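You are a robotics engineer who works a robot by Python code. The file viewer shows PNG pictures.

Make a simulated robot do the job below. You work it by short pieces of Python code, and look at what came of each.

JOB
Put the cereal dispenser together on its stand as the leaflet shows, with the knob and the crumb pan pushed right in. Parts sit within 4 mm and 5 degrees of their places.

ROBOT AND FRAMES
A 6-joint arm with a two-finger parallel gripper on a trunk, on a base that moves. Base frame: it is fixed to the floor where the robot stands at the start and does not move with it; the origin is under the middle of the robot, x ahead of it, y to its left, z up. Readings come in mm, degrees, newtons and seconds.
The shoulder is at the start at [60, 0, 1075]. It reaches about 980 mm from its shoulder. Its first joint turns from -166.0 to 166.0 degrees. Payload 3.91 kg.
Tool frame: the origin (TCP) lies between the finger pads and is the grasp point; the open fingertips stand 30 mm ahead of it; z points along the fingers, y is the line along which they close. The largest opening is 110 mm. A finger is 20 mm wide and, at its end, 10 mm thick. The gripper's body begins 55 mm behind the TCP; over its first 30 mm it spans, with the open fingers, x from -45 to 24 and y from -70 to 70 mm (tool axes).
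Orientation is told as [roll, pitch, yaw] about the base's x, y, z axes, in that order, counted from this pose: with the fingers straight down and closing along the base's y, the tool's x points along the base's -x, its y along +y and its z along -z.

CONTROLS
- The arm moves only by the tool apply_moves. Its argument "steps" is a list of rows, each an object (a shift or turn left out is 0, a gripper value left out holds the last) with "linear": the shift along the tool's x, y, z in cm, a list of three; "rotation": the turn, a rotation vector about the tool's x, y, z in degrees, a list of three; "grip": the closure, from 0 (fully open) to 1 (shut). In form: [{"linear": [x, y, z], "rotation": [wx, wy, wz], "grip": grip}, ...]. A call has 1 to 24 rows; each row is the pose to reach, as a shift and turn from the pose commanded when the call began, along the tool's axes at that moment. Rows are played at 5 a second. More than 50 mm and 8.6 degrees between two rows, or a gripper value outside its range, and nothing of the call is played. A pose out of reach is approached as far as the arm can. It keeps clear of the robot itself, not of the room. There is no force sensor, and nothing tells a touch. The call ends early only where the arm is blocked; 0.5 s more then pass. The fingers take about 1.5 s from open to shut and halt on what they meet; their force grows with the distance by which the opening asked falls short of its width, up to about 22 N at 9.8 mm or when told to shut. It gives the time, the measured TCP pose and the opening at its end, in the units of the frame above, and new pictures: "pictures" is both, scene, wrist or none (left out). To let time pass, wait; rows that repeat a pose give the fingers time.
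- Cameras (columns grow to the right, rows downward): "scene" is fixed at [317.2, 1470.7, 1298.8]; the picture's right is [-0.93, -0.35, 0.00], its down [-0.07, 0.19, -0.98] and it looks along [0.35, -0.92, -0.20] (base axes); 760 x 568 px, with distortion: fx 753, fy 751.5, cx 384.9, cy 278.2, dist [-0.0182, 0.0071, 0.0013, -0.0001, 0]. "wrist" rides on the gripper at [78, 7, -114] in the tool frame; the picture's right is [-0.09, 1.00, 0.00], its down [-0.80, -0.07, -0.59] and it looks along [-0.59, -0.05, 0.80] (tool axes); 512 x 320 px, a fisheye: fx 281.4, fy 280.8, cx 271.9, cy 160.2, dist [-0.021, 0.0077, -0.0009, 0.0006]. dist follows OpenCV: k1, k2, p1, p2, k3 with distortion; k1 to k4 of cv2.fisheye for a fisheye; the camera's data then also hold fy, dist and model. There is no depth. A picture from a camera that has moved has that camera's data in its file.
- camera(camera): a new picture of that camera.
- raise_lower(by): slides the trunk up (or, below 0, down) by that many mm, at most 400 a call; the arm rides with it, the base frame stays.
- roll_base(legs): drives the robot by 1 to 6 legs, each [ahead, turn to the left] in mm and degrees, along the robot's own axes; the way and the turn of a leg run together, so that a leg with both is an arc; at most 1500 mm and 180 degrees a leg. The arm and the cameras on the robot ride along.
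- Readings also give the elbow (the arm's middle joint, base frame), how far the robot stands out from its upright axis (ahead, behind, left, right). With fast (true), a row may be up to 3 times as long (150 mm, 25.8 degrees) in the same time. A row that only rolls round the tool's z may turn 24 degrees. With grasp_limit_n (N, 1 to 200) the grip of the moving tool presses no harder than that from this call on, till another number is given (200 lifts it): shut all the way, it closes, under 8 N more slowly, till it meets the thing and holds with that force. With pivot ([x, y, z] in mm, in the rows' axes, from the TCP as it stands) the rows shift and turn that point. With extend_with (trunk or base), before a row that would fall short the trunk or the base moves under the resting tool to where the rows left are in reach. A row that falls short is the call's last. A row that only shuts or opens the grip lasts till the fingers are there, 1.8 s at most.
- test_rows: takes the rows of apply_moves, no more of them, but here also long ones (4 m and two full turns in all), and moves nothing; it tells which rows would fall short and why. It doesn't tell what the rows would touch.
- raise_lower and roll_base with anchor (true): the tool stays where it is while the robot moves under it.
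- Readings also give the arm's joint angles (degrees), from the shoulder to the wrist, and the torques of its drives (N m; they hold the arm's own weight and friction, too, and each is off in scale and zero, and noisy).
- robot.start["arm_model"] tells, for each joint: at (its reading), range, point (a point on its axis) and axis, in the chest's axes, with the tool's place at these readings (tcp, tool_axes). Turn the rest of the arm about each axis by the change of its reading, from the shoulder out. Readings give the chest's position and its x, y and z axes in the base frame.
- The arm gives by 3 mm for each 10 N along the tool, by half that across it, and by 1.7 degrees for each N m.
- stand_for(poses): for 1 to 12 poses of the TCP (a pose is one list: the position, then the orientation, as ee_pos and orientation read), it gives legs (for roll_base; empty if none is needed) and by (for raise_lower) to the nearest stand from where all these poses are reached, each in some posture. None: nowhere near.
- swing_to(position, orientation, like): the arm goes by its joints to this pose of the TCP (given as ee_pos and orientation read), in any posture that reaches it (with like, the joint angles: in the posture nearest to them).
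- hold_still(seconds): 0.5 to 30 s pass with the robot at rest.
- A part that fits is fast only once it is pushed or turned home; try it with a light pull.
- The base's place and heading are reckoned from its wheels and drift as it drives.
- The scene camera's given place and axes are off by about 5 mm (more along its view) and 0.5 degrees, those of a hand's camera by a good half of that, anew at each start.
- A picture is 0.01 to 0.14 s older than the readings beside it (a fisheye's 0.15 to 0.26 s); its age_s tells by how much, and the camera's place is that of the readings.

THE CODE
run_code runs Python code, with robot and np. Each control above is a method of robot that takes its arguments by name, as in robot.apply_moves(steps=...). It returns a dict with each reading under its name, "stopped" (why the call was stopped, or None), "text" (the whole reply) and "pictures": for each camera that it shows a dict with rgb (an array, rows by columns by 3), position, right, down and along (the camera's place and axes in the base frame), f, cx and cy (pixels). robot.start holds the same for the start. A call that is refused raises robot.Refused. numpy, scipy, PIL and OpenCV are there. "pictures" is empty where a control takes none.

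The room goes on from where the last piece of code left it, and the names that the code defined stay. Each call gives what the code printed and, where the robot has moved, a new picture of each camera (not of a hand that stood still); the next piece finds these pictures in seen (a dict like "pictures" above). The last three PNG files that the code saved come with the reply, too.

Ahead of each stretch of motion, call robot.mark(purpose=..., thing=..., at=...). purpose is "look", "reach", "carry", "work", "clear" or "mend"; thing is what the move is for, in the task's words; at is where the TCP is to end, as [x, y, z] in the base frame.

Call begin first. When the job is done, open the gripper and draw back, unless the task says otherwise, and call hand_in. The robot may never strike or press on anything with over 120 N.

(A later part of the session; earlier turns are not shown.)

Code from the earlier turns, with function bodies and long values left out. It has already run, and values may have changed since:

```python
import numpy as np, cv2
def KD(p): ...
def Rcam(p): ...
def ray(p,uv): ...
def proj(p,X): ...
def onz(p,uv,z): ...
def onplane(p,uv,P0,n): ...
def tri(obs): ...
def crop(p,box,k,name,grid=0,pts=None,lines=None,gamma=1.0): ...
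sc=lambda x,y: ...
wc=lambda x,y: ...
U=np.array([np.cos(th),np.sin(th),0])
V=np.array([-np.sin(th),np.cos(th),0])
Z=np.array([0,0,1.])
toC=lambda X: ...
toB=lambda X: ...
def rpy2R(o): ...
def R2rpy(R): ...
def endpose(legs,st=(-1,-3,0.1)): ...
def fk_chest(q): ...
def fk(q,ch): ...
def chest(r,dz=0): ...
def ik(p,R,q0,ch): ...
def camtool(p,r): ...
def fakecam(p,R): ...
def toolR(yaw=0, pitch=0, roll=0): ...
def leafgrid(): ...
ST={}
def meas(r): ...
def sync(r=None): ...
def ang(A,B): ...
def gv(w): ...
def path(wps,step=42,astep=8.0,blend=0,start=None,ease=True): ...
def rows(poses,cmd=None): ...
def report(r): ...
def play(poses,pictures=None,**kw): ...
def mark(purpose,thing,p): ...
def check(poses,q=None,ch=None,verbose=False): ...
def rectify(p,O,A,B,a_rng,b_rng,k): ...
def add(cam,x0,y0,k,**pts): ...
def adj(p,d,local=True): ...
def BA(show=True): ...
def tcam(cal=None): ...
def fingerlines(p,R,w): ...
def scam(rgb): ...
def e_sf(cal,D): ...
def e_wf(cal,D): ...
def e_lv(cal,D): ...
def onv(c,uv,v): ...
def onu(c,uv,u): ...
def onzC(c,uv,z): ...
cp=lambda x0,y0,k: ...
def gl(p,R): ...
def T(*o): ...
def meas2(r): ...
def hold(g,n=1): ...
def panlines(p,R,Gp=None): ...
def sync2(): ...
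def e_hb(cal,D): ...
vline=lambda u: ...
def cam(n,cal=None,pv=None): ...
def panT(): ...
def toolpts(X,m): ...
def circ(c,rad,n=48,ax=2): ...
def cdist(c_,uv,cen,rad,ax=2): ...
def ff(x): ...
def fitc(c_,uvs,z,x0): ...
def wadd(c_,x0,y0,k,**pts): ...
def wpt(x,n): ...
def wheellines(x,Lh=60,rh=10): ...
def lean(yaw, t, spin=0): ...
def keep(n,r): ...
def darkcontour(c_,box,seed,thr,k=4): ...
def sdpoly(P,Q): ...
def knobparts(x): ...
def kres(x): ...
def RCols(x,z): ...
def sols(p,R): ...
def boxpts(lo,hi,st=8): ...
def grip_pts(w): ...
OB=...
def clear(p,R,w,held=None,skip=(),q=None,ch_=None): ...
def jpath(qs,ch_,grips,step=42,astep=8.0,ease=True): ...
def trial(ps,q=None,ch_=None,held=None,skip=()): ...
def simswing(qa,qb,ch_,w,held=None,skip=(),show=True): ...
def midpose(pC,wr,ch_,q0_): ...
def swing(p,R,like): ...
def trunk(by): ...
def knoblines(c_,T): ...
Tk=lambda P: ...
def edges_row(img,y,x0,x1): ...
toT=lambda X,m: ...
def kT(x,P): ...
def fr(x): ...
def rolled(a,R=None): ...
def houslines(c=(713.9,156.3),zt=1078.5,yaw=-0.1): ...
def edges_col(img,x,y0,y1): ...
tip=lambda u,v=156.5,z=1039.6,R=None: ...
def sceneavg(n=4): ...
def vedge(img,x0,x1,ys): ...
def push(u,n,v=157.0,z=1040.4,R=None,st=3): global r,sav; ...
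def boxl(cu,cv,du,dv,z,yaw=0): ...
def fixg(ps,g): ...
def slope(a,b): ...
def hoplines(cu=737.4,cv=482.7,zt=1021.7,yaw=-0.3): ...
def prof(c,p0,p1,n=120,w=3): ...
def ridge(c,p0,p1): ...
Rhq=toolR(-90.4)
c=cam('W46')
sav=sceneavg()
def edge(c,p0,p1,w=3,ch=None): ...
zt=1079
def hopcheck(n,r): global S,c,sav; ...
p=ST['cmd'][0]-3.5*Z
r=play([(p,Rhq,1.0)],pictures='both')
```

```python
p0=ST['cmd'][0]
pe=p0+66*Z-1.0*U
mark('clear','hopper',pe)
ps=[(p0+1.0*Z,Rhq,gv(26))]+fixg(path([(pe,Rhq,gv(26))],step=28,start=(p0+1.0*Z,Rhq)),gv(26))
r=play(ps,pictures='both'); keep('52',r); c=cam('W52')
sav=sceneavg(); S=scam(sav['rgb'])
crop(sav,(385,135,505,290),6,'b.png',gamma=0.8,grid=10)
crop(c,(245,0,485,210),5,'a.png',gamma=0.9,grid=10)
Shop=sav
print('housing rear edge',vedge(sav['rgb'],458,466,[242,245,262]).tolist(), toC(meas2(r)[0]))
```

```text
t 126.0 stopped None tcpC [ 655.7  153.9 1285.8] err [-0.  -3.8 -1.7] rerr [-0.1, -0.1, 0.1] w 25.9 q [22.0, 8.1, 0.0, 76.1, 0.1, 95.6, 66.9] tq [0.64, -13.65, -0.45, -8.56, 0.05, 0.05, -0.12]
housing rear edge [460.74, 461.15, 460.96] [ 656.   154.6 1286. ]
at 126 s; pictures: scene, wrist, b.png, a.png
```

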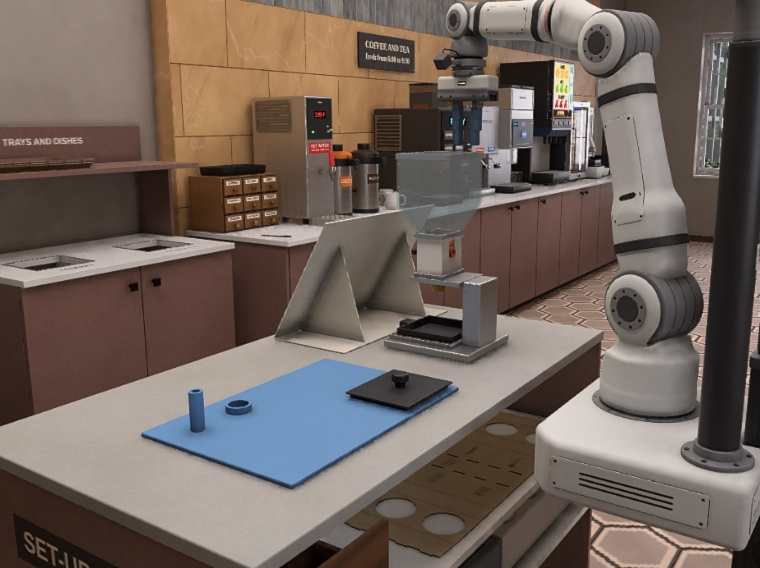

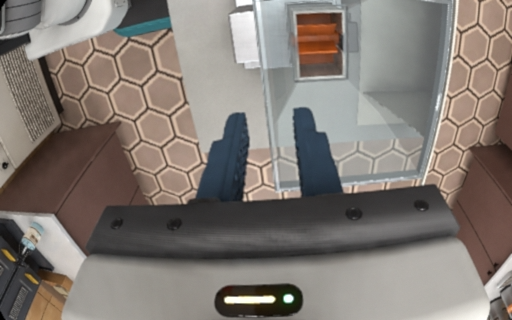

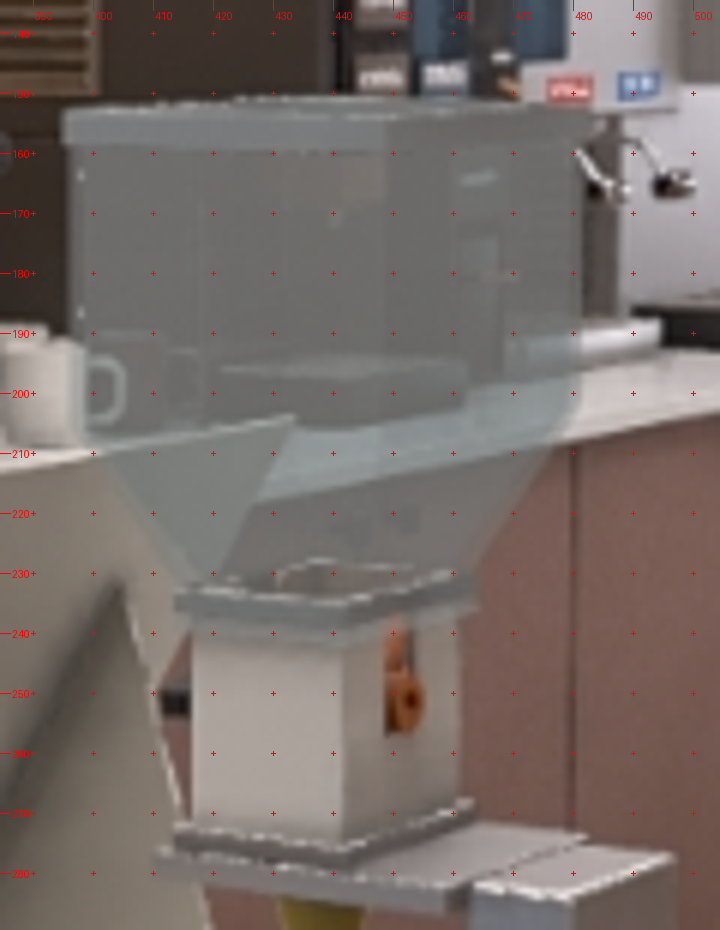

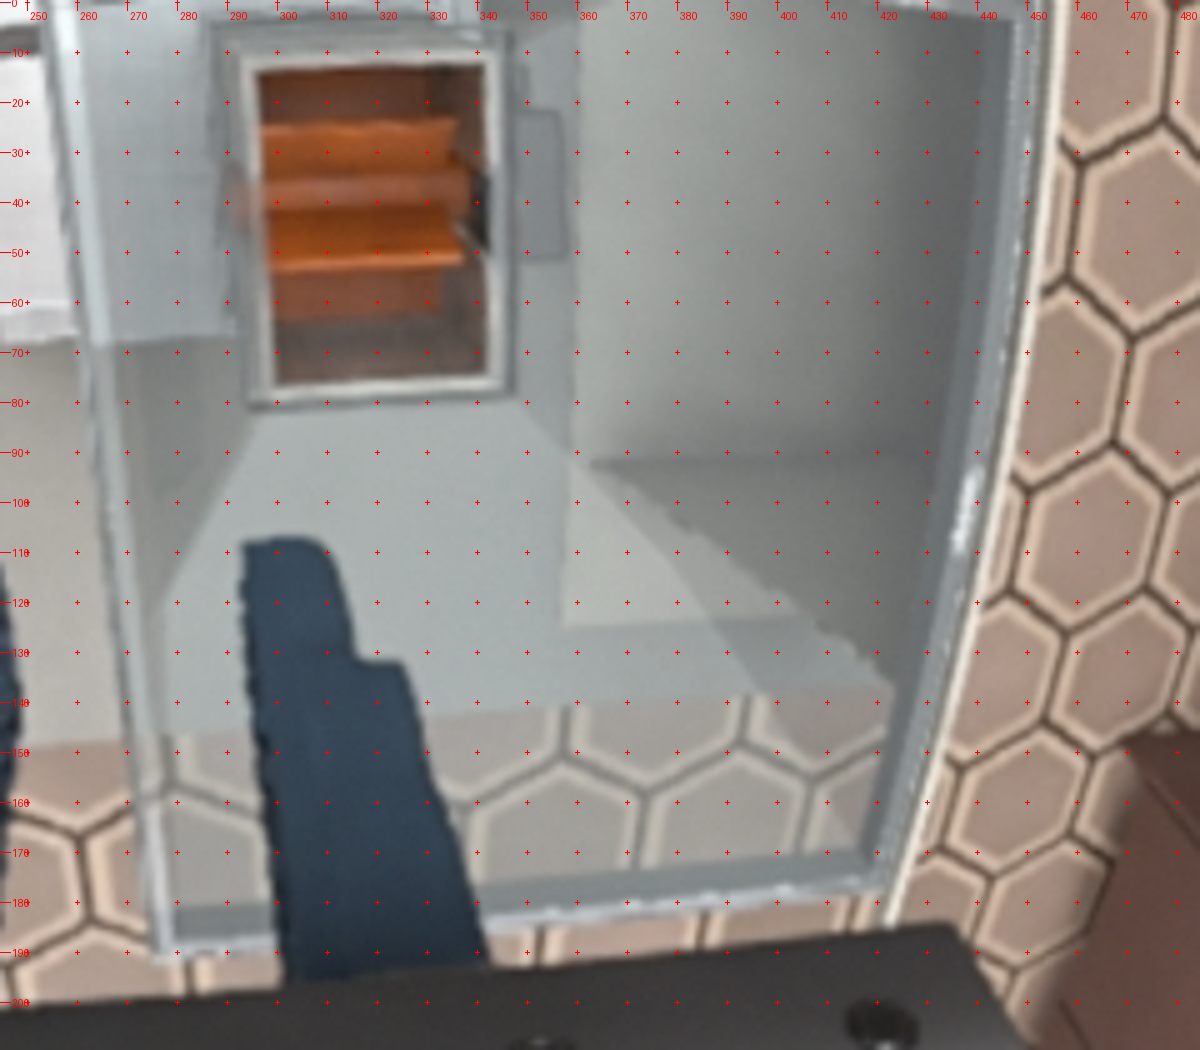

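```python
f5=cp(245,0,5)
for zt_ in [1238.9,1241]:
    print('rim outer',[np.round(onzC(c,f5(*p),zt_),1).tolist() for p in [(148,968),(885,888),(1036,20),(45,30),(80,350)]])
    print('rim inner',[np.round(onzC(c,f5(*p),zt_),1).tolist() for p in [(172,942),(868,872),(1010,28)]])
print('housing inner',[np.round(onzC(c,f5(*p),1079),1).tolist() for p in [(256,72),(487,62),(488,374),(274,386)]])
# lid from W43/W44
crop(cam('W43'),(125,0,260,160),6,'a.png',gamma=0.6,grid=10)
crop(sav,(340,360,460,418),10,'b.png',gamma=0.55,grid=10)
crop(sav,(388,140,492,170),12,'c.png',gamma=0.8,grid=5)
```

```text
rim outer [[651.8, 84.5, 1238.9], [776.0, 86.6, 1238.9], [776.3, 226.4, 1238.9], [653.4, 222.9, 1238.9], [653.0, 183.9, 1238.9]]
rim inner [[656.0, 89.6, 1238.9], [771.6, 90.6, 1238.9], [772.2, 224.8, 1238.9]]
rim outer [[652.0, 86.5, 1241.0], [774.6, 88.5, 1241.0], [774.9, 226.5, 1241.0], [653.5, 223.0, 1241.0], [653.1, 184.5, 1241.0]]
rim inner [[656.1, 91.5, 1241.0], [770.2, 92.5, 1241.0], [770.8, 224.9, 1241.0]]
housing inner [[688.0, 196.6, 1079.0], [740.4, 197.1, 1079.0], [739.6, 119.6, 1079.0], [687.0, 119.6, 1079.0]]
at 126 s; pictures: a.png, b.png, c.png
```

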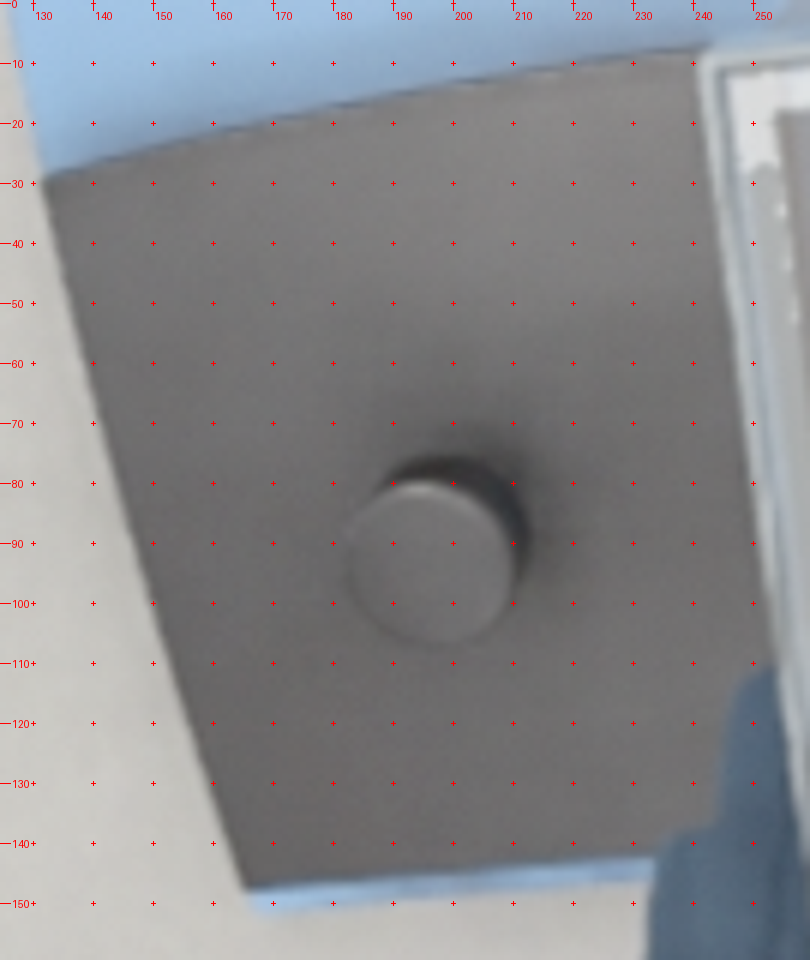

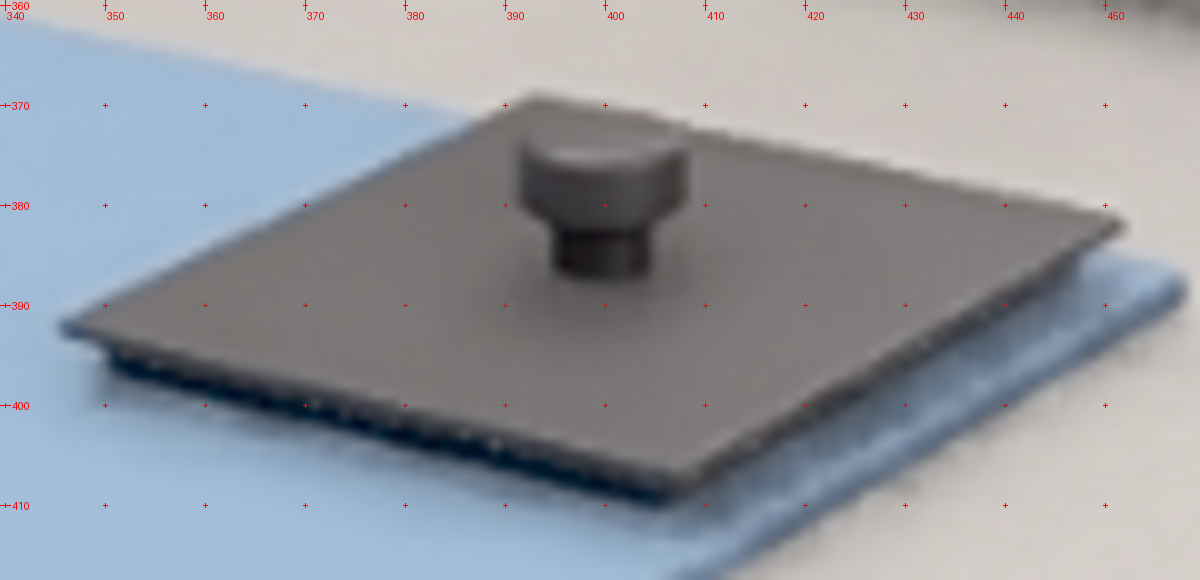

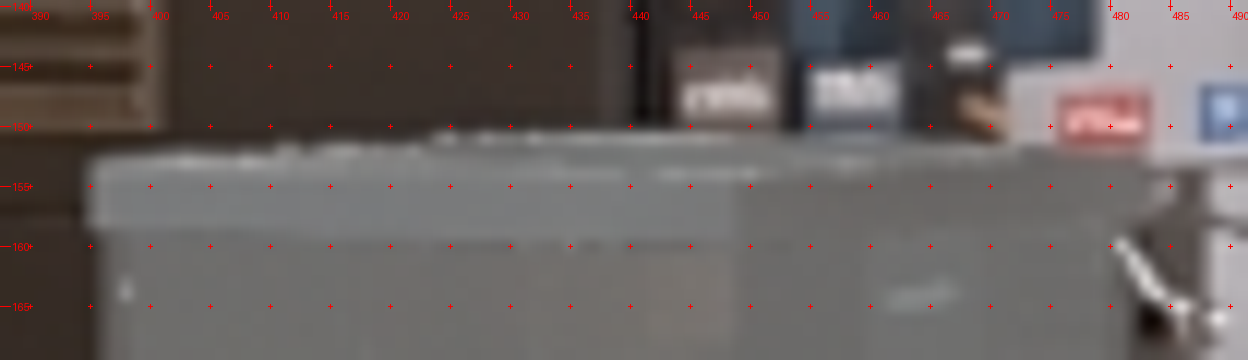

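```python
c3=cam('W43'); f3=cp(125,0,6)
print([np.round(onzC(c3,f3(*p),859),1).tolist() for p in [(42,178),(245,890),(690,46),(650,856)]],onzC(c3,f3(430,565),883))
print('rim near corner',onv(S,cp(388,140,12)(735,175),228))
OB['hopper']=([650,84,1062],[778,232,1244])
rl=ST['last']; q_now=np.array(rl['joint angles']); ch=chest(rl)
Rl=toolR(-0.5)
pl=toB([607.8,472.5,932])
ps=path([(toB([625,330,1285]),toolR(-62),gv(34)),(toB([608,468,1030]),toolR(-10),gv(46)),(pl,Rl,gv(50))],blend=90,step=46)
for p,R_,g in ps: print(toC(p),round(g,2))
trial(ps)
mark('reach','lid',toB([607.8,472.5,893]))
r=play(ps,pictures='both'); keep('53',r); c=cam('W53')
crop(c,(140,0,400,205),4,'a.png',gamma=0.7,grid=10)
```

```text
[[548.0, 544.0, 859.0], [546.8, 402.1, 859.0], [656.7, 543.6, 859.0], [628.6, 401.0, 859.0]] [608.6 472.6 883. ]
rim near corner [ 654.6  228.  1240.1]
[ 651.8  179.4 1287.2] 0.75
[ 644.1  222.7 1286.6] 0.74
[ 636.6  265.3 1284.6] 0.72
[ 630.1  303.1 1274.1] 0.7
[ 625.1  334.5 1254.4] 0.68
[ 621.4  360.1 1226.4] 0.67
[ 618.7  381.2 1190.3] 0.65
[ 616.2  401.6 1152.8] 0.63
[ 613.7  421.9 1115.2] 0.62
[ 611.4  440.6 1078.9] 0.6
[ 609.7  454.8 1045.9] 0.59
[608.1 468.3 998.8] 0.57
[607.8 471.5 954. ] 0.55
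[607.8 472.5 932. ] 0.55
rows 14 jump 7.5 err 0.0 min j6 39 max j7 66 clear ('hopper', 12.6) end [-21.5  14.6   0.  126.8  -0.   38.5  20.5]
t 129.7 stopped None tcpC [607.6 472.1 931.8] err [-0.2 -0.4 -0.2] rerr [0.0, 0.0, 0.2] w 49.8 q [-21.5, 14.5, 0.0, 127.1, 0.1, 38.5, 20.3] tq [0.46, -12.53, -0.31, -6.42, 0.12, 0.07, -0.08]
at 130 s; pictures: scene, wrist, a.png
```

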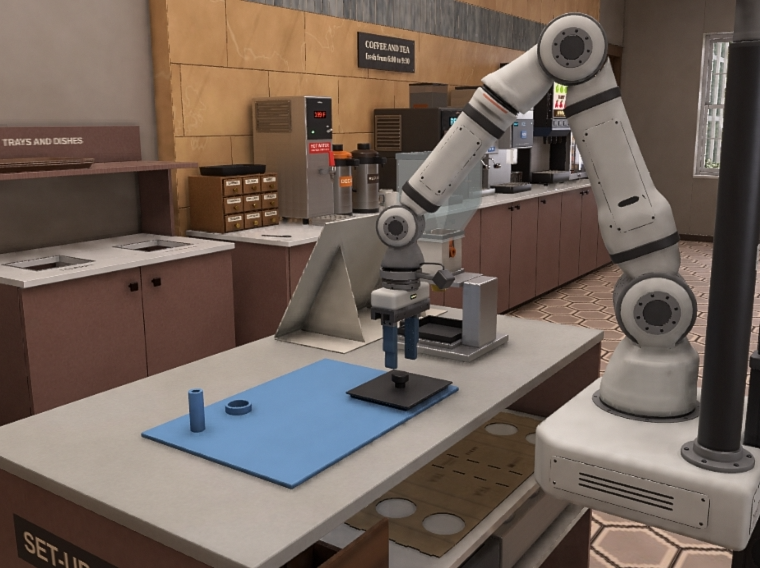

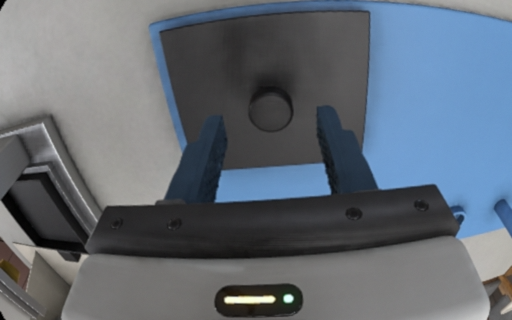

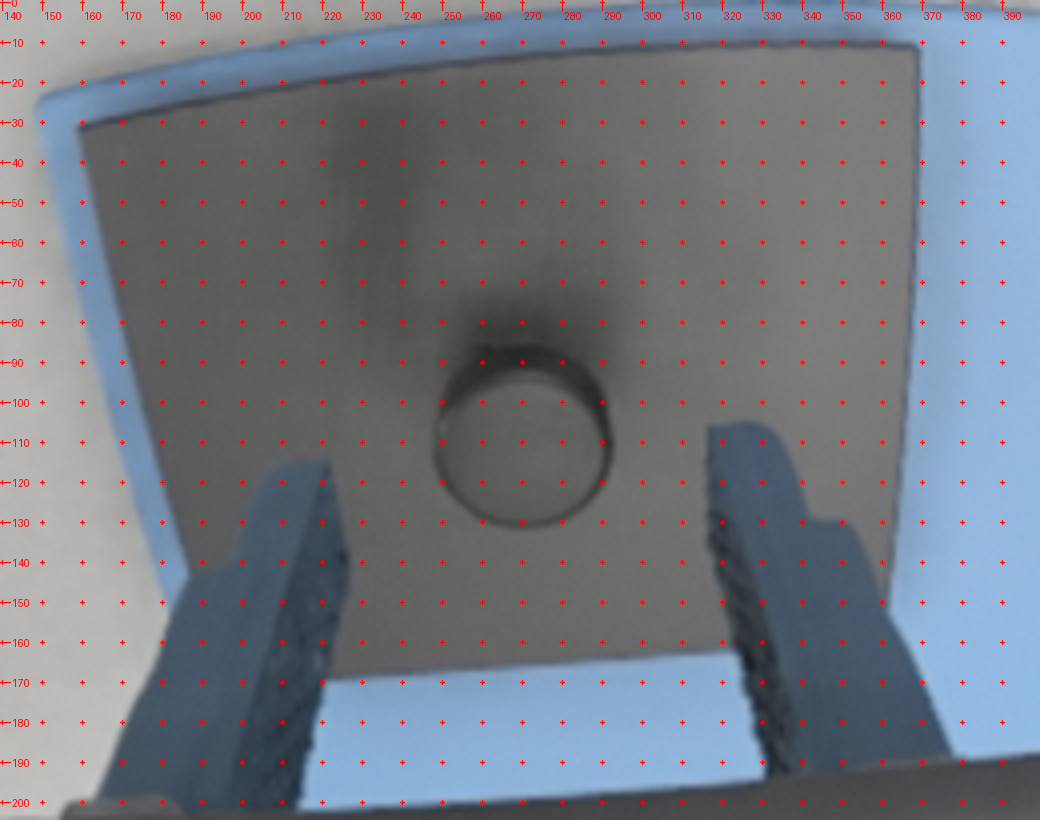

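```python
def lidedges(c,z,near,left,right,far):
    N=np.array([onzC(c,edge(c,(x,y-5),(x,y+5),ch=[0,0,1]),z) for x,y in near])
    Lf=np.array([onzC(c,edge(c,(x-5,y),(x+5,y),ch=[0,0,1]),z) for x,y in left])
    Rt=np.array([onzC(c,edge(c,(x-5,y),(x+5,y),ch=[0,0,1]),z) for x,y in right])
    F=np.array([onzC(c,edge(c,(x,y-5),(x,y+5),ch=[0,0,1]),z) for x,y in far])
    for nm,A in [('near',N),('vmin',Lf),('vmax',Rt),('far',F)]: print(nm,np.round(A[:,:2],1).tolist() if len(A) else '')
    return N,Lf,Rt,F
print(toC(meas2(r)[0]),toC(c['position']))
for z in [858.5,861]:
    lidedges(c,z,[(170,28),(220,18),(270,13),(320,10),(360,10)],[(161,40),(172,90),(183,130)],[(369,20),(368,80),(363,135)],[(230,169),(270,166),(315,163)])
fk_=cp(140,0,4)
for z in [882.5,885]: print('knob',[np.round(onzC(c,fk_(*p),z),1).tolist() for p in [(433,452),(614,447),(525,531),(522,372)]])
```

```text
[606.5 471.7 932. ] [ 526.3  480.3 1045.9]
near [[546.0, 408.7], [546.1, 444.1], [546.2, 476.9], [546.4, 509.4], [546.5, 536.5]]
vmin [[552.8, 399.6], [592.1, 399.2], [627.1, 398.9]]
vmax [[553.7, 543.4], [598.5, 542.9], [645.8, 542.4]]
far [[670.0, 429.9], [670.0, 464.3], [670.6, 502.3]]
near [[545.7, 409.6], [545.8, 444.6], [546.0, 477.0], [546.1, 509.0], [546.3, 535.7]]
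vmin [[552.4, 400.7], [591.2, 400.3], [625.7, 400.0]]
vmax [[553.4, 542.6], [597.5, 542.0], [644.3, 541.6]]
far [[668.1, 430.6], [668.1, 464.5], [668.7, 502.0]]
knob [[606.3, 456.5, 882.5], [608.3, 485.7, 882.5], [622.8, 469.8, 882.5], [593.8, 472.3, 882.5]]
knob [[605.1, 456.8, 885.0], [607.0, 485.7, 885.0], [621.3, 470.0, 885.0], [592.7, 472.4, 885.0]]
at 130 s; pictures: none, as the robot has not moved
```

```python
sync2()
pg=toB([607.4,471.2,895])
mark('reach','lid',pg)
ps=path([(pg,Rl,gv(42))],step=22); ps.append((pg,Rl,1.0))
r=play(ps,pictures='both'); keep('54',r); c=cam('W54'); m54=meas2(r); print(toC(m54[0]))
crop(c,(120,0,420,205),4,'a.png',gamma=0.7,grid=10)
sav=sceneavg(); crop(sav,(340,350,460,418),10,'b.png',gamma=0.55,grid=10)
```

```text
sync [606.5 471.7 932. ] d [-1.3 -0.8 -0. ] rerr [0.02, 0.11, 0.15]
t 131.1 stopped None tcpC [608.8 470.5 894. ] err [ 1.4 -0.7 -1. ] rerr [0.0, 0.1, 0.1] w 28.7 q [-21.1, 19.2, 0.0, 128.2, 0.1, 32.6, 20.0] tq [0.37, -13.1, -0.14, -5.58, -0.09, -0.02, -0.09]
[609.2 470.6 894. ]
at 131 s; pictures: scene, wrist, a.png, b.png
```

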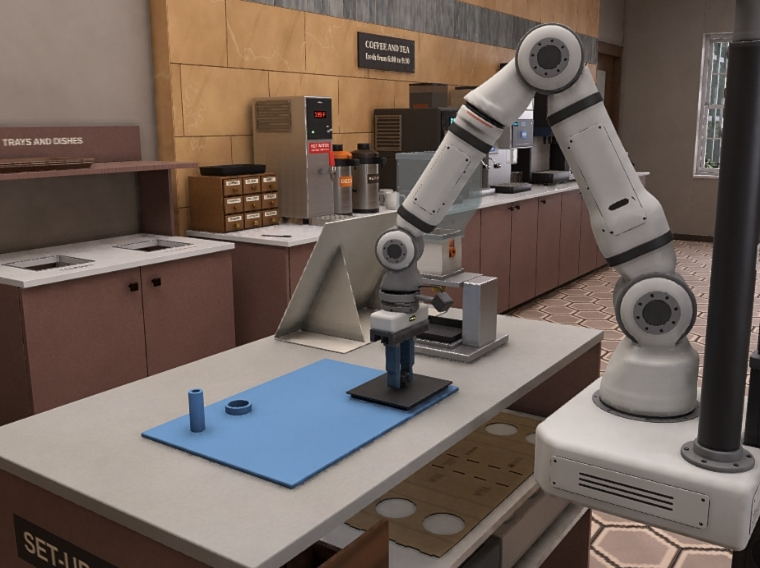

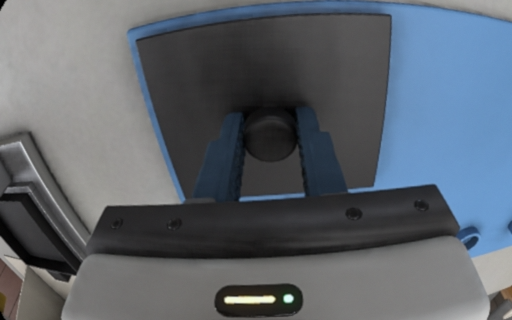

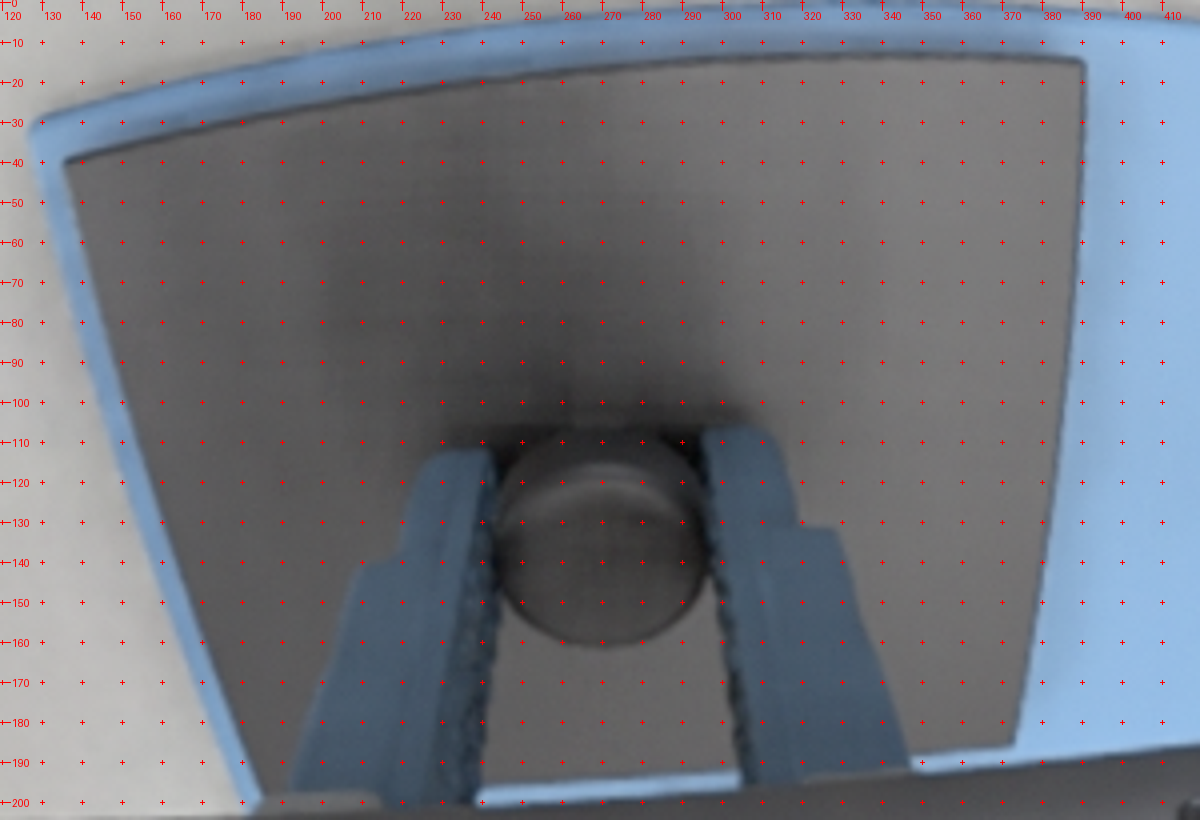

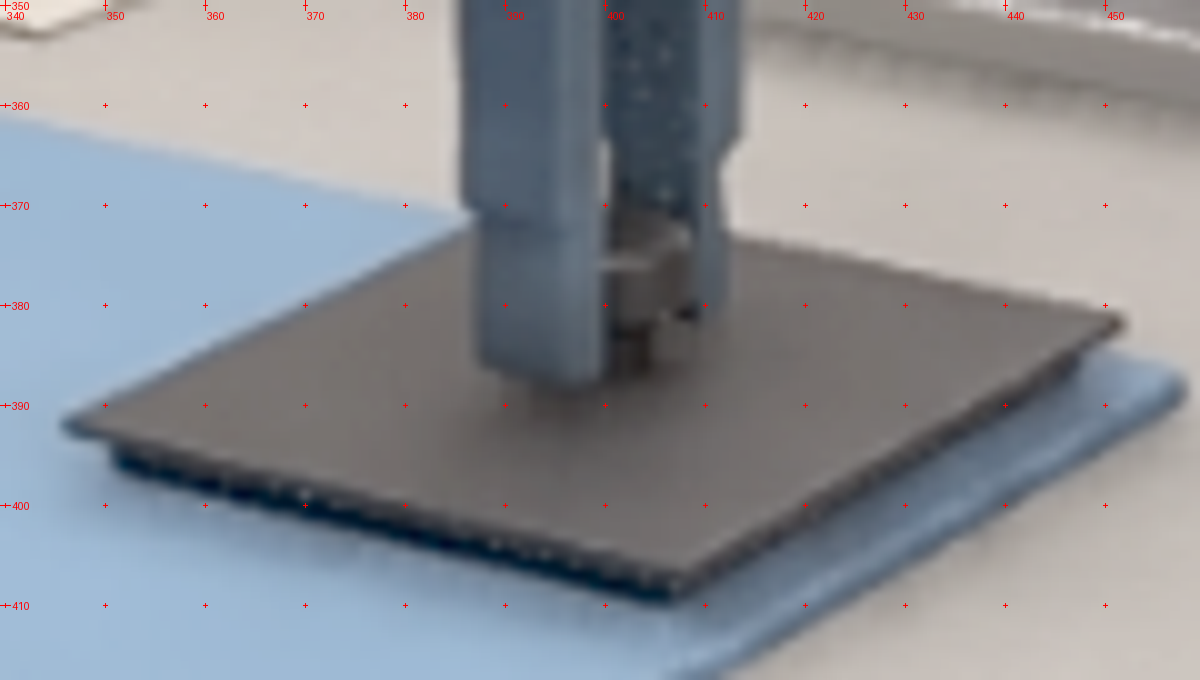

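```python
LE=dict(near=[(150,36),(210,24),(270,16),(330,13),(380,14)],left=[(139,50),(153,110),(175,175)],right=[(391,25),(386,100),(376,172)],far=[(250,196),(272,194),(295,193),(360,187)])
for z in [858.5,860]:
    N,Lf,Rt,F=lidedges(c,z,**LE); print('centre',(N[:,0].mean()+F[:,0].mean())/2,(Lf[:,1].mean()+Rt[:,1].mean())/2,'size',F[:,0].mean()-N[:,0].mean(),Rt[:,1].mean()-Lf[:,1].mean())
LP=np.array([[608+a*62,470.6+b*72,z] for z in (846,859) for a in np.linspace(-1,1,7) for b in np.linspace(-1,1,7)])
heldL=(np.array([toB(x) for x in LP])-m54[0])@m54[1]
rl=ST['last']; q_now=np.array(rl['joint angles']); ch=chest(rl)
Rl2=toolR(-0.5)
hv=toB([713.5,158.5,1306])
ps=path([(toB([612,468,980]),Rl,1.0),(toB([655,385,1345]),Rl,1.0),(hv,Rl2,1.0)],blend=110,step=44)
for p,R_,g in ps: print(toC(p))
trial(ps,held=heldL,skip=('lid','counter'))
print(robot.test_rows(steps=rows(ps))['text'][:300])
```

```text
near [[546.0, 409.5], [546.4, 444.8], [546.5, 476.5], [546.8, 507.8], [546.9, 535.7]]
vmin [[552.9, 399.4], [592.7, 398.7], [645.2, 398.3]]
vmax [[553.5, 542.5], [600.2, 542.1], [656.7, 541.7]]
far [[674.1, 448.5], [674.0, 465.0], [674.5, 482.0], [674.3, 531.4]]
centre 610.3598132248928 470.4583085900464 size 127.70711060930546 143.30877325958755
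near [[545.9, 410.2], [546.2, 445.2], [546.3, 476.5], [546.6, 507.5], [546.7, 535.1]]
vmin [[552.6, 400.2], [592.0, 399.5], [644.0, 399.1]]
vmax [[553.2, 541.9], [599.5, 541.5], [655.5, 541.1]]
far [[672.6, 448.8], [672.5, 465.1], [673.0, 482.0], [672.9, 530.9]]
centre 609.5445667706005 470.54520345126195 size 126.4263929648871 141.87159350007533
[608.6 470.4 916.8]
[611.7 467.1 965.1]
[ 616.3  459.2 1013.1]
[ 620.1  452.2 1048. ]
[ 624.7  443.5 1088. ]
[ 629.7  433.8 1130.3]
[ 634.7  424.2 1172.6]
[ 639.7  414.6 1214.9]
[ 644.8  404.3 1256.3]
[ 650.9  388.7 1289.3]
[ 658.1  366.6 1312.5]
[ 666.5  338.2 1325.9]
[ 676.   303.4 1329.4]
[ 686.6  262.8 1324. ]
[ 697.3  221.1 1316.8]
[ 708.1  179.4 1309.6]
[ 713.5  158.5 1306. ]
rows 17 jump 7.8 err 0.0 min j6 36 max j7 20 clear ('hopper', 13.7) end [ 18.9  17.8   0.   59.8   0.  102.4 -19.8]
every row is in reach
at 131 s; pictures: scene, wrist
```

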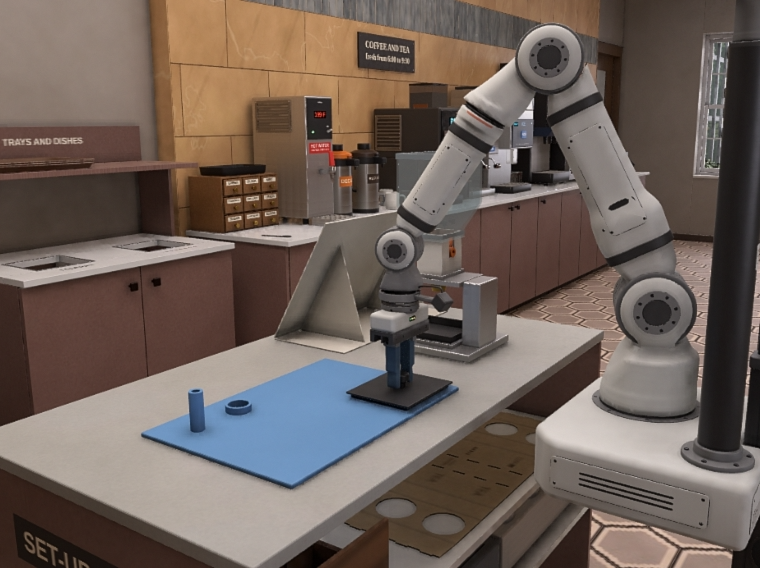

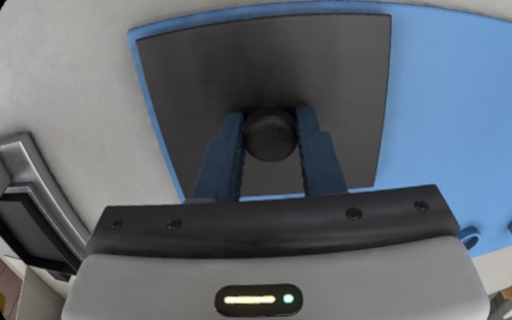

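```python
mark('carry','lid',toB([713.5,158.5,1279]))
r=play(ps,pictures='both'); keep('55',r); c=cam('W55'); m55=meas2(r); print(toC(m55[0]),toC(c['position']))
crop(c,(110,0,420,110),4,'a.png',gamma=0.9,grid=10)
sav=sceneavg(); S=scam(sav['rgb']); crop(sav,(388,125,492,170),12,'b.png',gamma=0.7,grid=5)
```

```text
t 135.1 stopped None tcpC [ 714.1  156.6 1305.6] err [ 0.6 -1.9 -0.4] rerr [0.0, 0.1, 0.2] w 28.7 q [19.1, 17.8, 0.0, 59.8, 0.0, 102.4, -20.3] tq [0.51, -16.4, -0.47, -8.06, -0.02, -0.08, -0.06]
[ 713.6  156.2 1305.9] [ 633.4  164.6 1419.9]
at 135 s; pictures: scene, wrist, a.png, b.png
```

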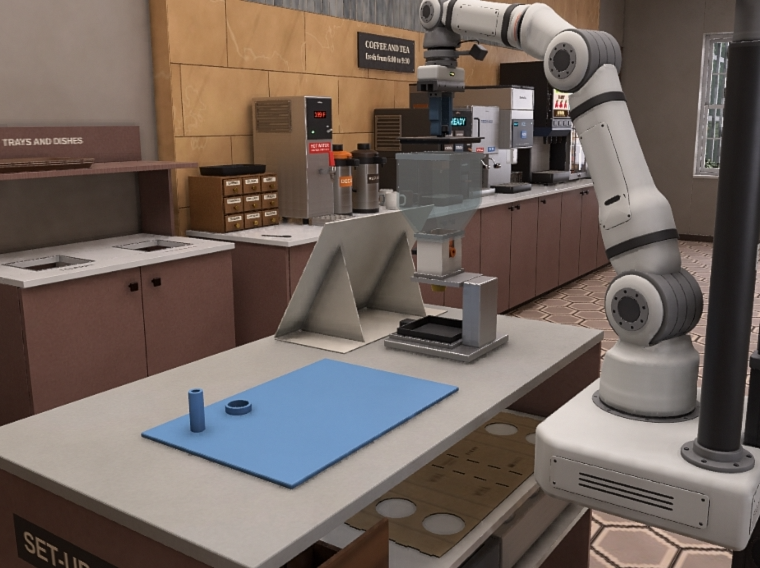

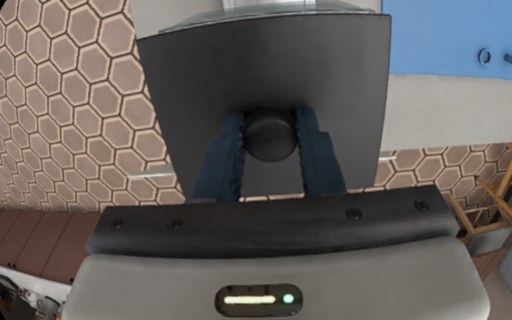

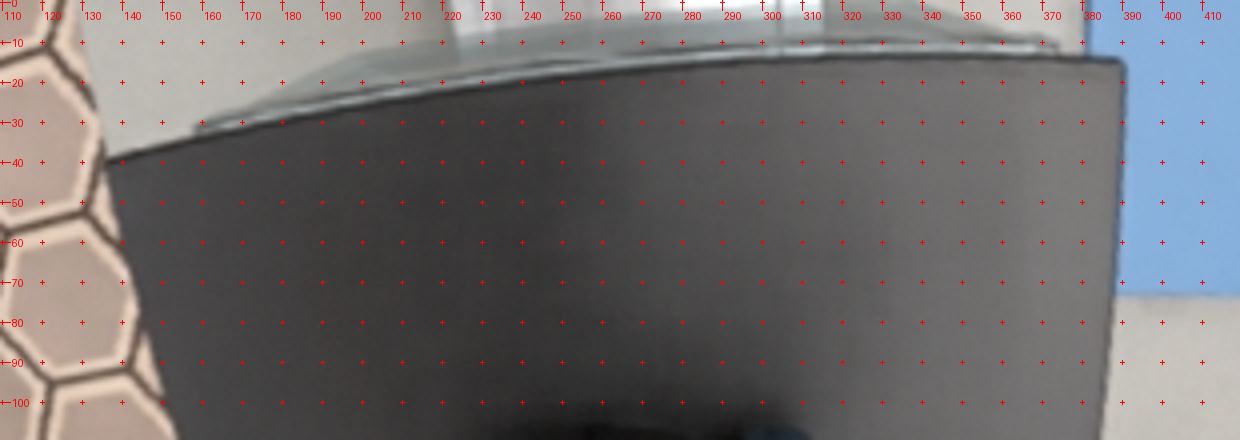

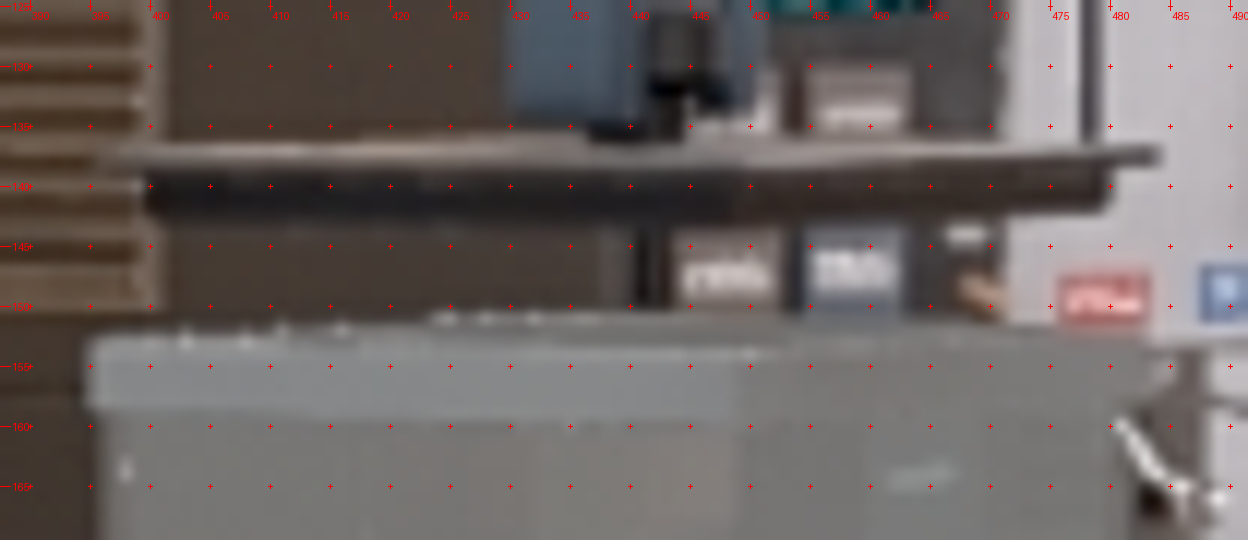

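```python
crop(c,(130,15,190,50),16,'a.png',gamma=0.9,grid=5)
crop(c,(340,0,400,30),16,'b.png',gamma=0.9,grid=5)
crop(c,(240,0,300,30),16,'c.png',gamma=0.9,grid=5)
```

```text
at 135 s; pictures: a.png, b.png, c.png
```

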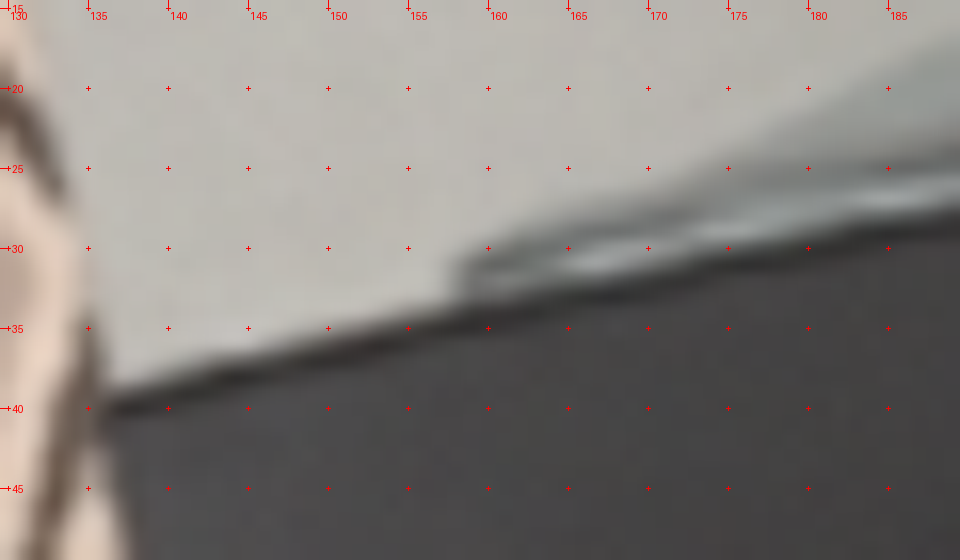

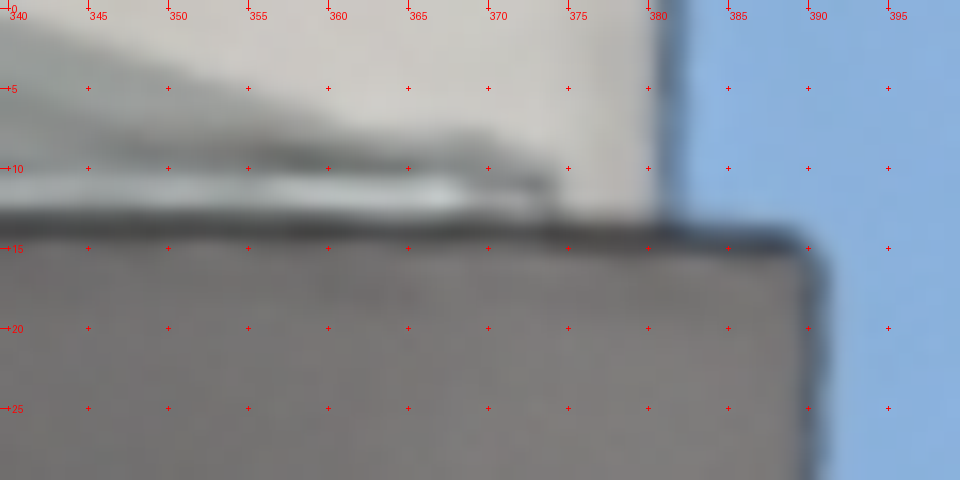

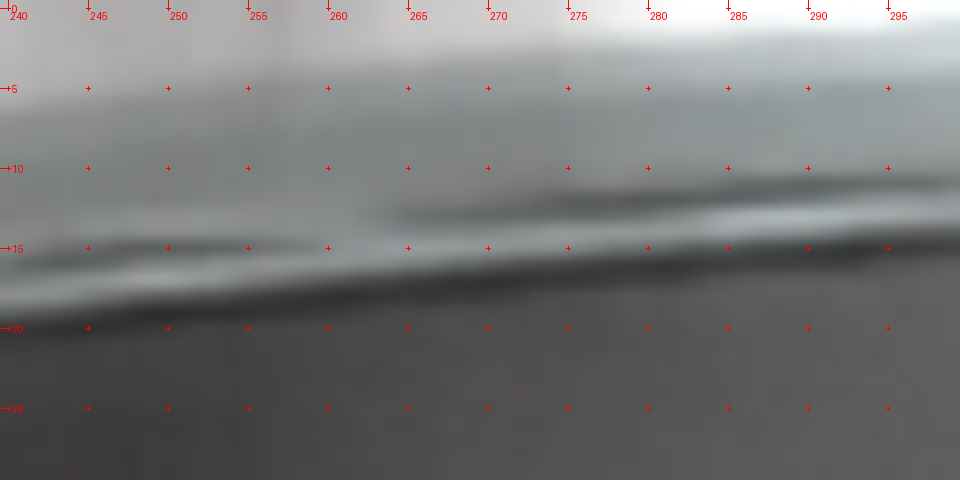

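```python
fa=cp(130,15,16); fb=cp(340,0,16); fc=cp(240,0,16); fs=cp(388,125,12)
print('scene: lid top near',onv(S,fs(745,160),228),'skirt bottom near',onv(S,fs(735,228),222),'rim near',onv(S,fs(737,355),228))
zl=toC(m55[0])[2]-35.5
print('lid corners',onzC(c,fa(105,410),zl),onzC(c,fb(826,250),zl),'near mid',onzC(c,fc(490,262),zl-3))
for zr in [1238,1240,1242]:
    print(zr,'rim corners',onzC(c,fa(452,280),zr),onzC(c,fb(560,190),zr),'top outer edge',[np.round(onzC(c,p,zr)[:2],1).tolist() for p in [fa(740,215),fc(160,265),fc(800,200),fb(350,175)]])
print('scene edges: rim left',edge(S,(392,156),(398,156),w=2),'rim near',edge(S,(446,157),(452,157),w=2),'plate right',edge(S,(481,137.5),(488,137.5),w=0.5),'skirt left',edge(S,(396,141),(403,141),w=2),'skirt right',edge(S,(477,140.5),(483,140.5),w=1),'skirt near',edge(S,(445,141.5),(453,141.5),w=2,ch=[1,0,-0.5]))
def pj(P): return np.round(proj(S,np.array([toB(x) for x in P]))[:,0],2).tolist()
print('rim model',pj([(714+59.4,157+70.9,1234),(714-59.4,157+70.9,1234),(714-59.4,157-70.9,1234)]))
print('skirt model',pj([(714+55,157+66,1262),(714-55,157+66,1262),(714-55,157-66,1262)]),'plate',pj([(714+61.5,157+71.5,1269),(714-61.5,157-71.5,1269)]))
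```

```text
scene: lid top near [ 653.3  228.  1270.5] skirt bottom near [ 658.3  222.  1259.8] rim near [ 654.3  228.  1240.1]
lid corners [ 651.5   85.4 1270.4] [ 652.1  227.7 1270.4] near mid [ 651.6  161.9 1267.4]
1238 rim corners [ 653.5   85.9 1238. ] [ 654.1  229.3 1238. ] top outer edge [[653.5, 99.3], [653.8, 148.5], [653.6, 173.6], [653.7, 220.2]]
1240 rim corners [ 653.3   86.8 1240. ] [ 653.8  228.6 1240. ] top outer edge [[653.3, 100.0], [653.6, 148.7], [653.3, 173.5], [653.5, 219.6]]
1242 rim corners [ 653.1   87.7 1242. ] [ 653.6  227.9 1242. ] top outer edge [[653.1, 100.7], [653.3, 148.8], [653.1, 173.4], [653.2, 219.0]]
scene edges: rim left [394.9 156. ] rim near [449. 157.] plate right [484.2 137.5] skirt left [399.6 141. ] skirt right [480.3 140.5] skirt near [448.6 141.5]
rim model [396.21, 448.75, 482.58]
skirt model [399.41, 448.16, 479.84] plate [395.13, 484.0]
at 135 s; pictures: none, as the robot has not moved
```

```python
p=ST['cmd'][0]+1.3*U+1.5*V-16*Z
r=play(path([(p,Rl2,1.0)],step=10),pictures='both'); keep('56',r); c=cam('W56'); m=meas2(r); print(toC(m[0]))
def lidview():
    global sav,S
    from PIL import Image
    crop(c,(130,15,190,50),16,'a.png',gamma=0.9,grid=5); A=Image.open('a.png').copy()
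    crop(c,(340,0,400,30),16,'a.png',gamma=0.9,grid=5); B=Image.open('a.png').copy()
    I=Image.new('RGB',(A.width,A.height+B.height)); I.paste(A,(0,0)); I.paste(B,(0,A.height)); I.save('a.png')
    sav=sceneavg(); S=scam(sav['rgb']); crop(sav,(388,125,492,170),12,'b.png',gamma=0.7,grid=5)
lidview()
```

```text
t 135.8 stopped None tcpC [ 716.6  158.9 1288.6] err [ 1.8 -1.1 -1.4] rerr [0.0, 0.1, 0.1] w 28.7 q [18.9, 17.1, 0.0, 63.4, 0.0, 99.6, -20.0] tq [0.55, -16.25, -0.55, -8.42, 0.15, 0.05, -0.14]
[ 715.4  158.3 1289.2]
at 136 s; pictures: scene, wrist, a.png, b.png
```

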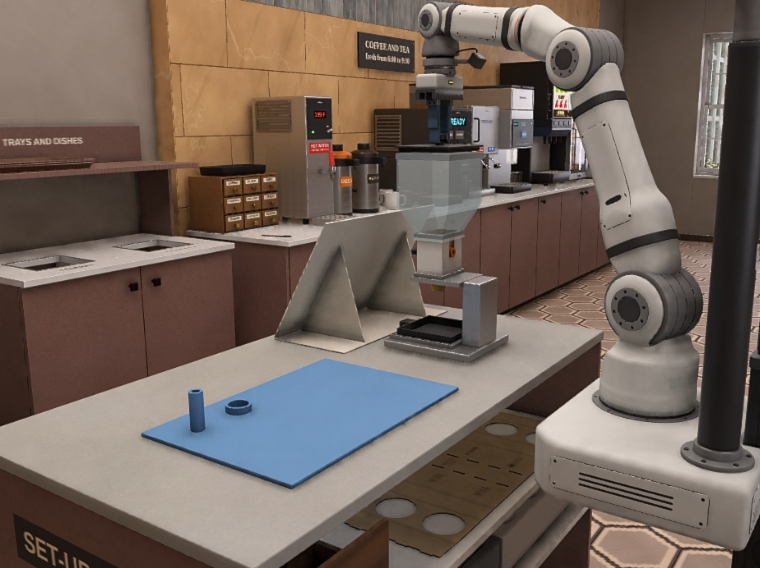

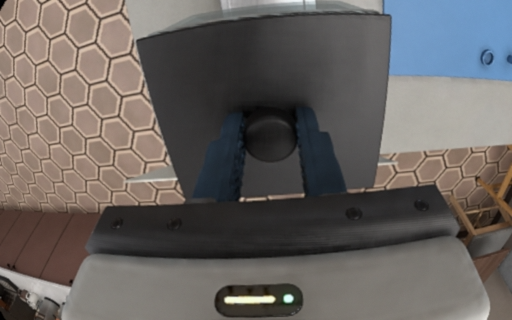

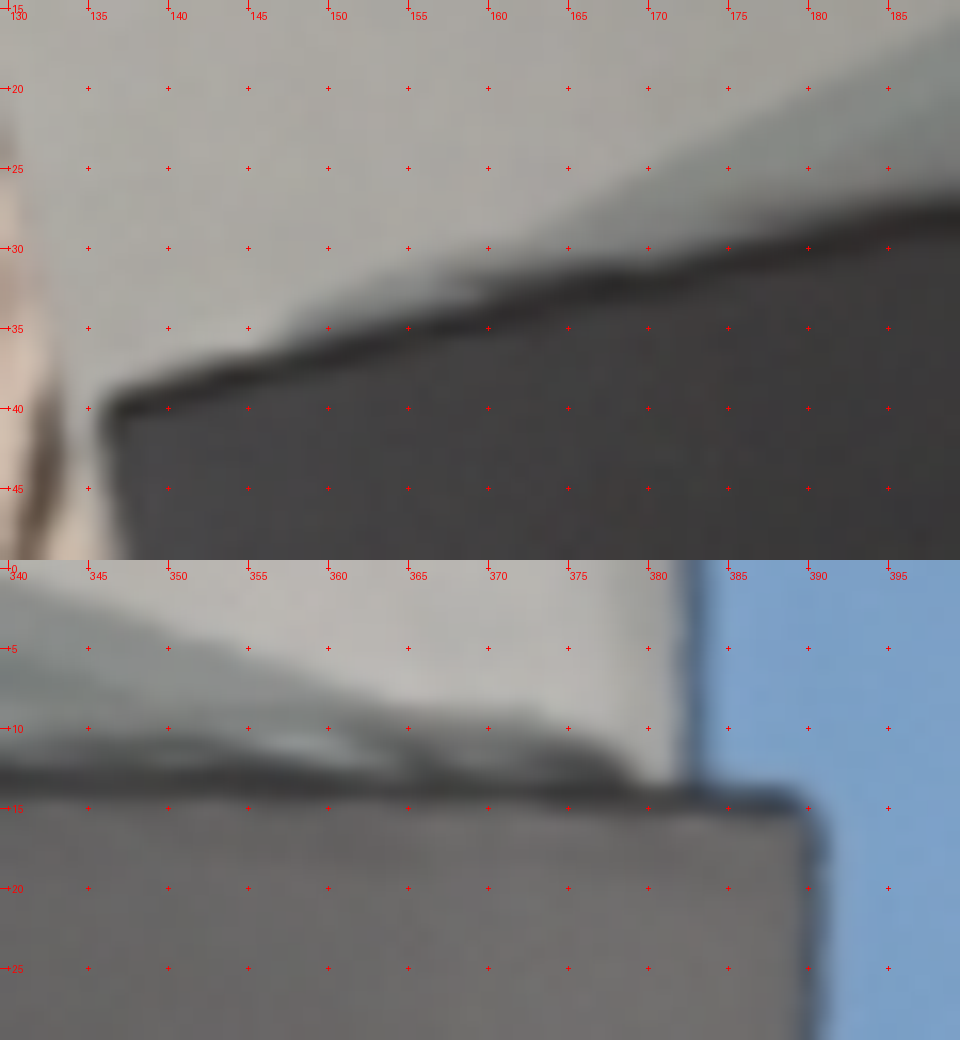

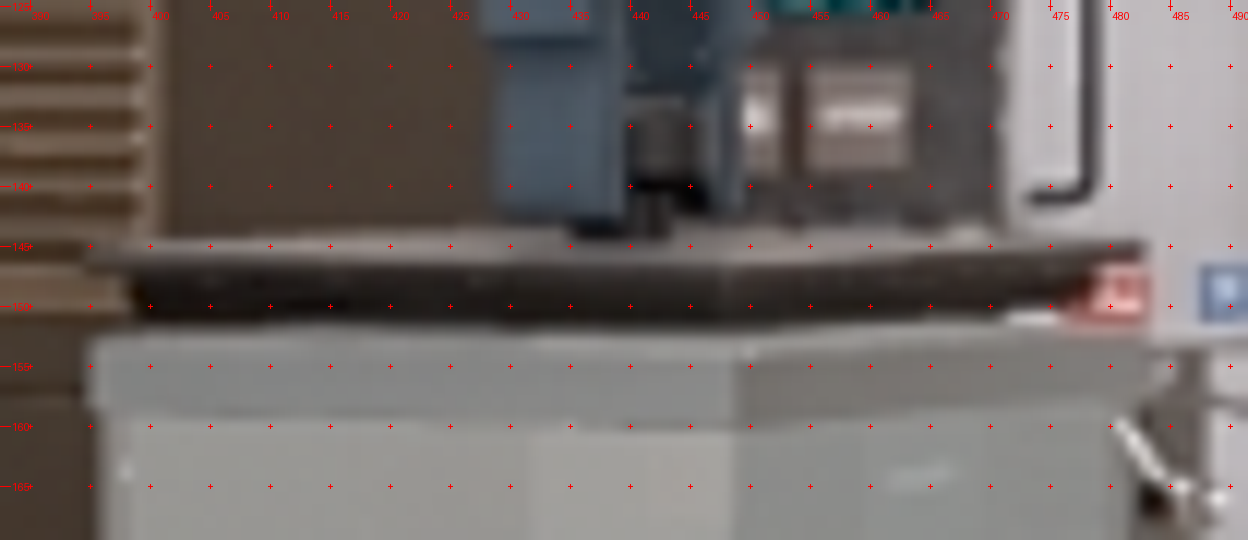

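```python
zl=toC(m[0])[2]-35.5
print('lid corners',onzC(c,fa(100,410),zl),onzC(c,fb(826,250),zl))
for zr in [1239,1240.5]: print(zr,'rim corners',onzC(c,fa(280,332),zr),onzC(c,fb(634,212),zr))
print('scene: rim left',edge(S,(392,156),(398,156),w=2),'rim near',edge(S,(446,157),(452,157),w=2),'plate right',edge(S,(480,145.3),(486,145.3),w=0.5),'skirt left',edge(S,(395,149.5),(402,149.5),w=2))
```

```text
lid corners [ 653.1   87.3 1253.7] [ 653.9  229.8 1253.7]
1239 rim corners [ 653.6   88.  1239. ] [ 654.6  228.1 1239. ]
1240.5 rim corners [ 653.4   88.7 1240.5] [ 654.4  227.5 1240.5]
scene: rim left [395. 156.] rim near [448.7 157. ] plate right [483.1 145.3] skirt left [398.2 149.5]
at 136 s; pictures: none, as the robot has not moved
```

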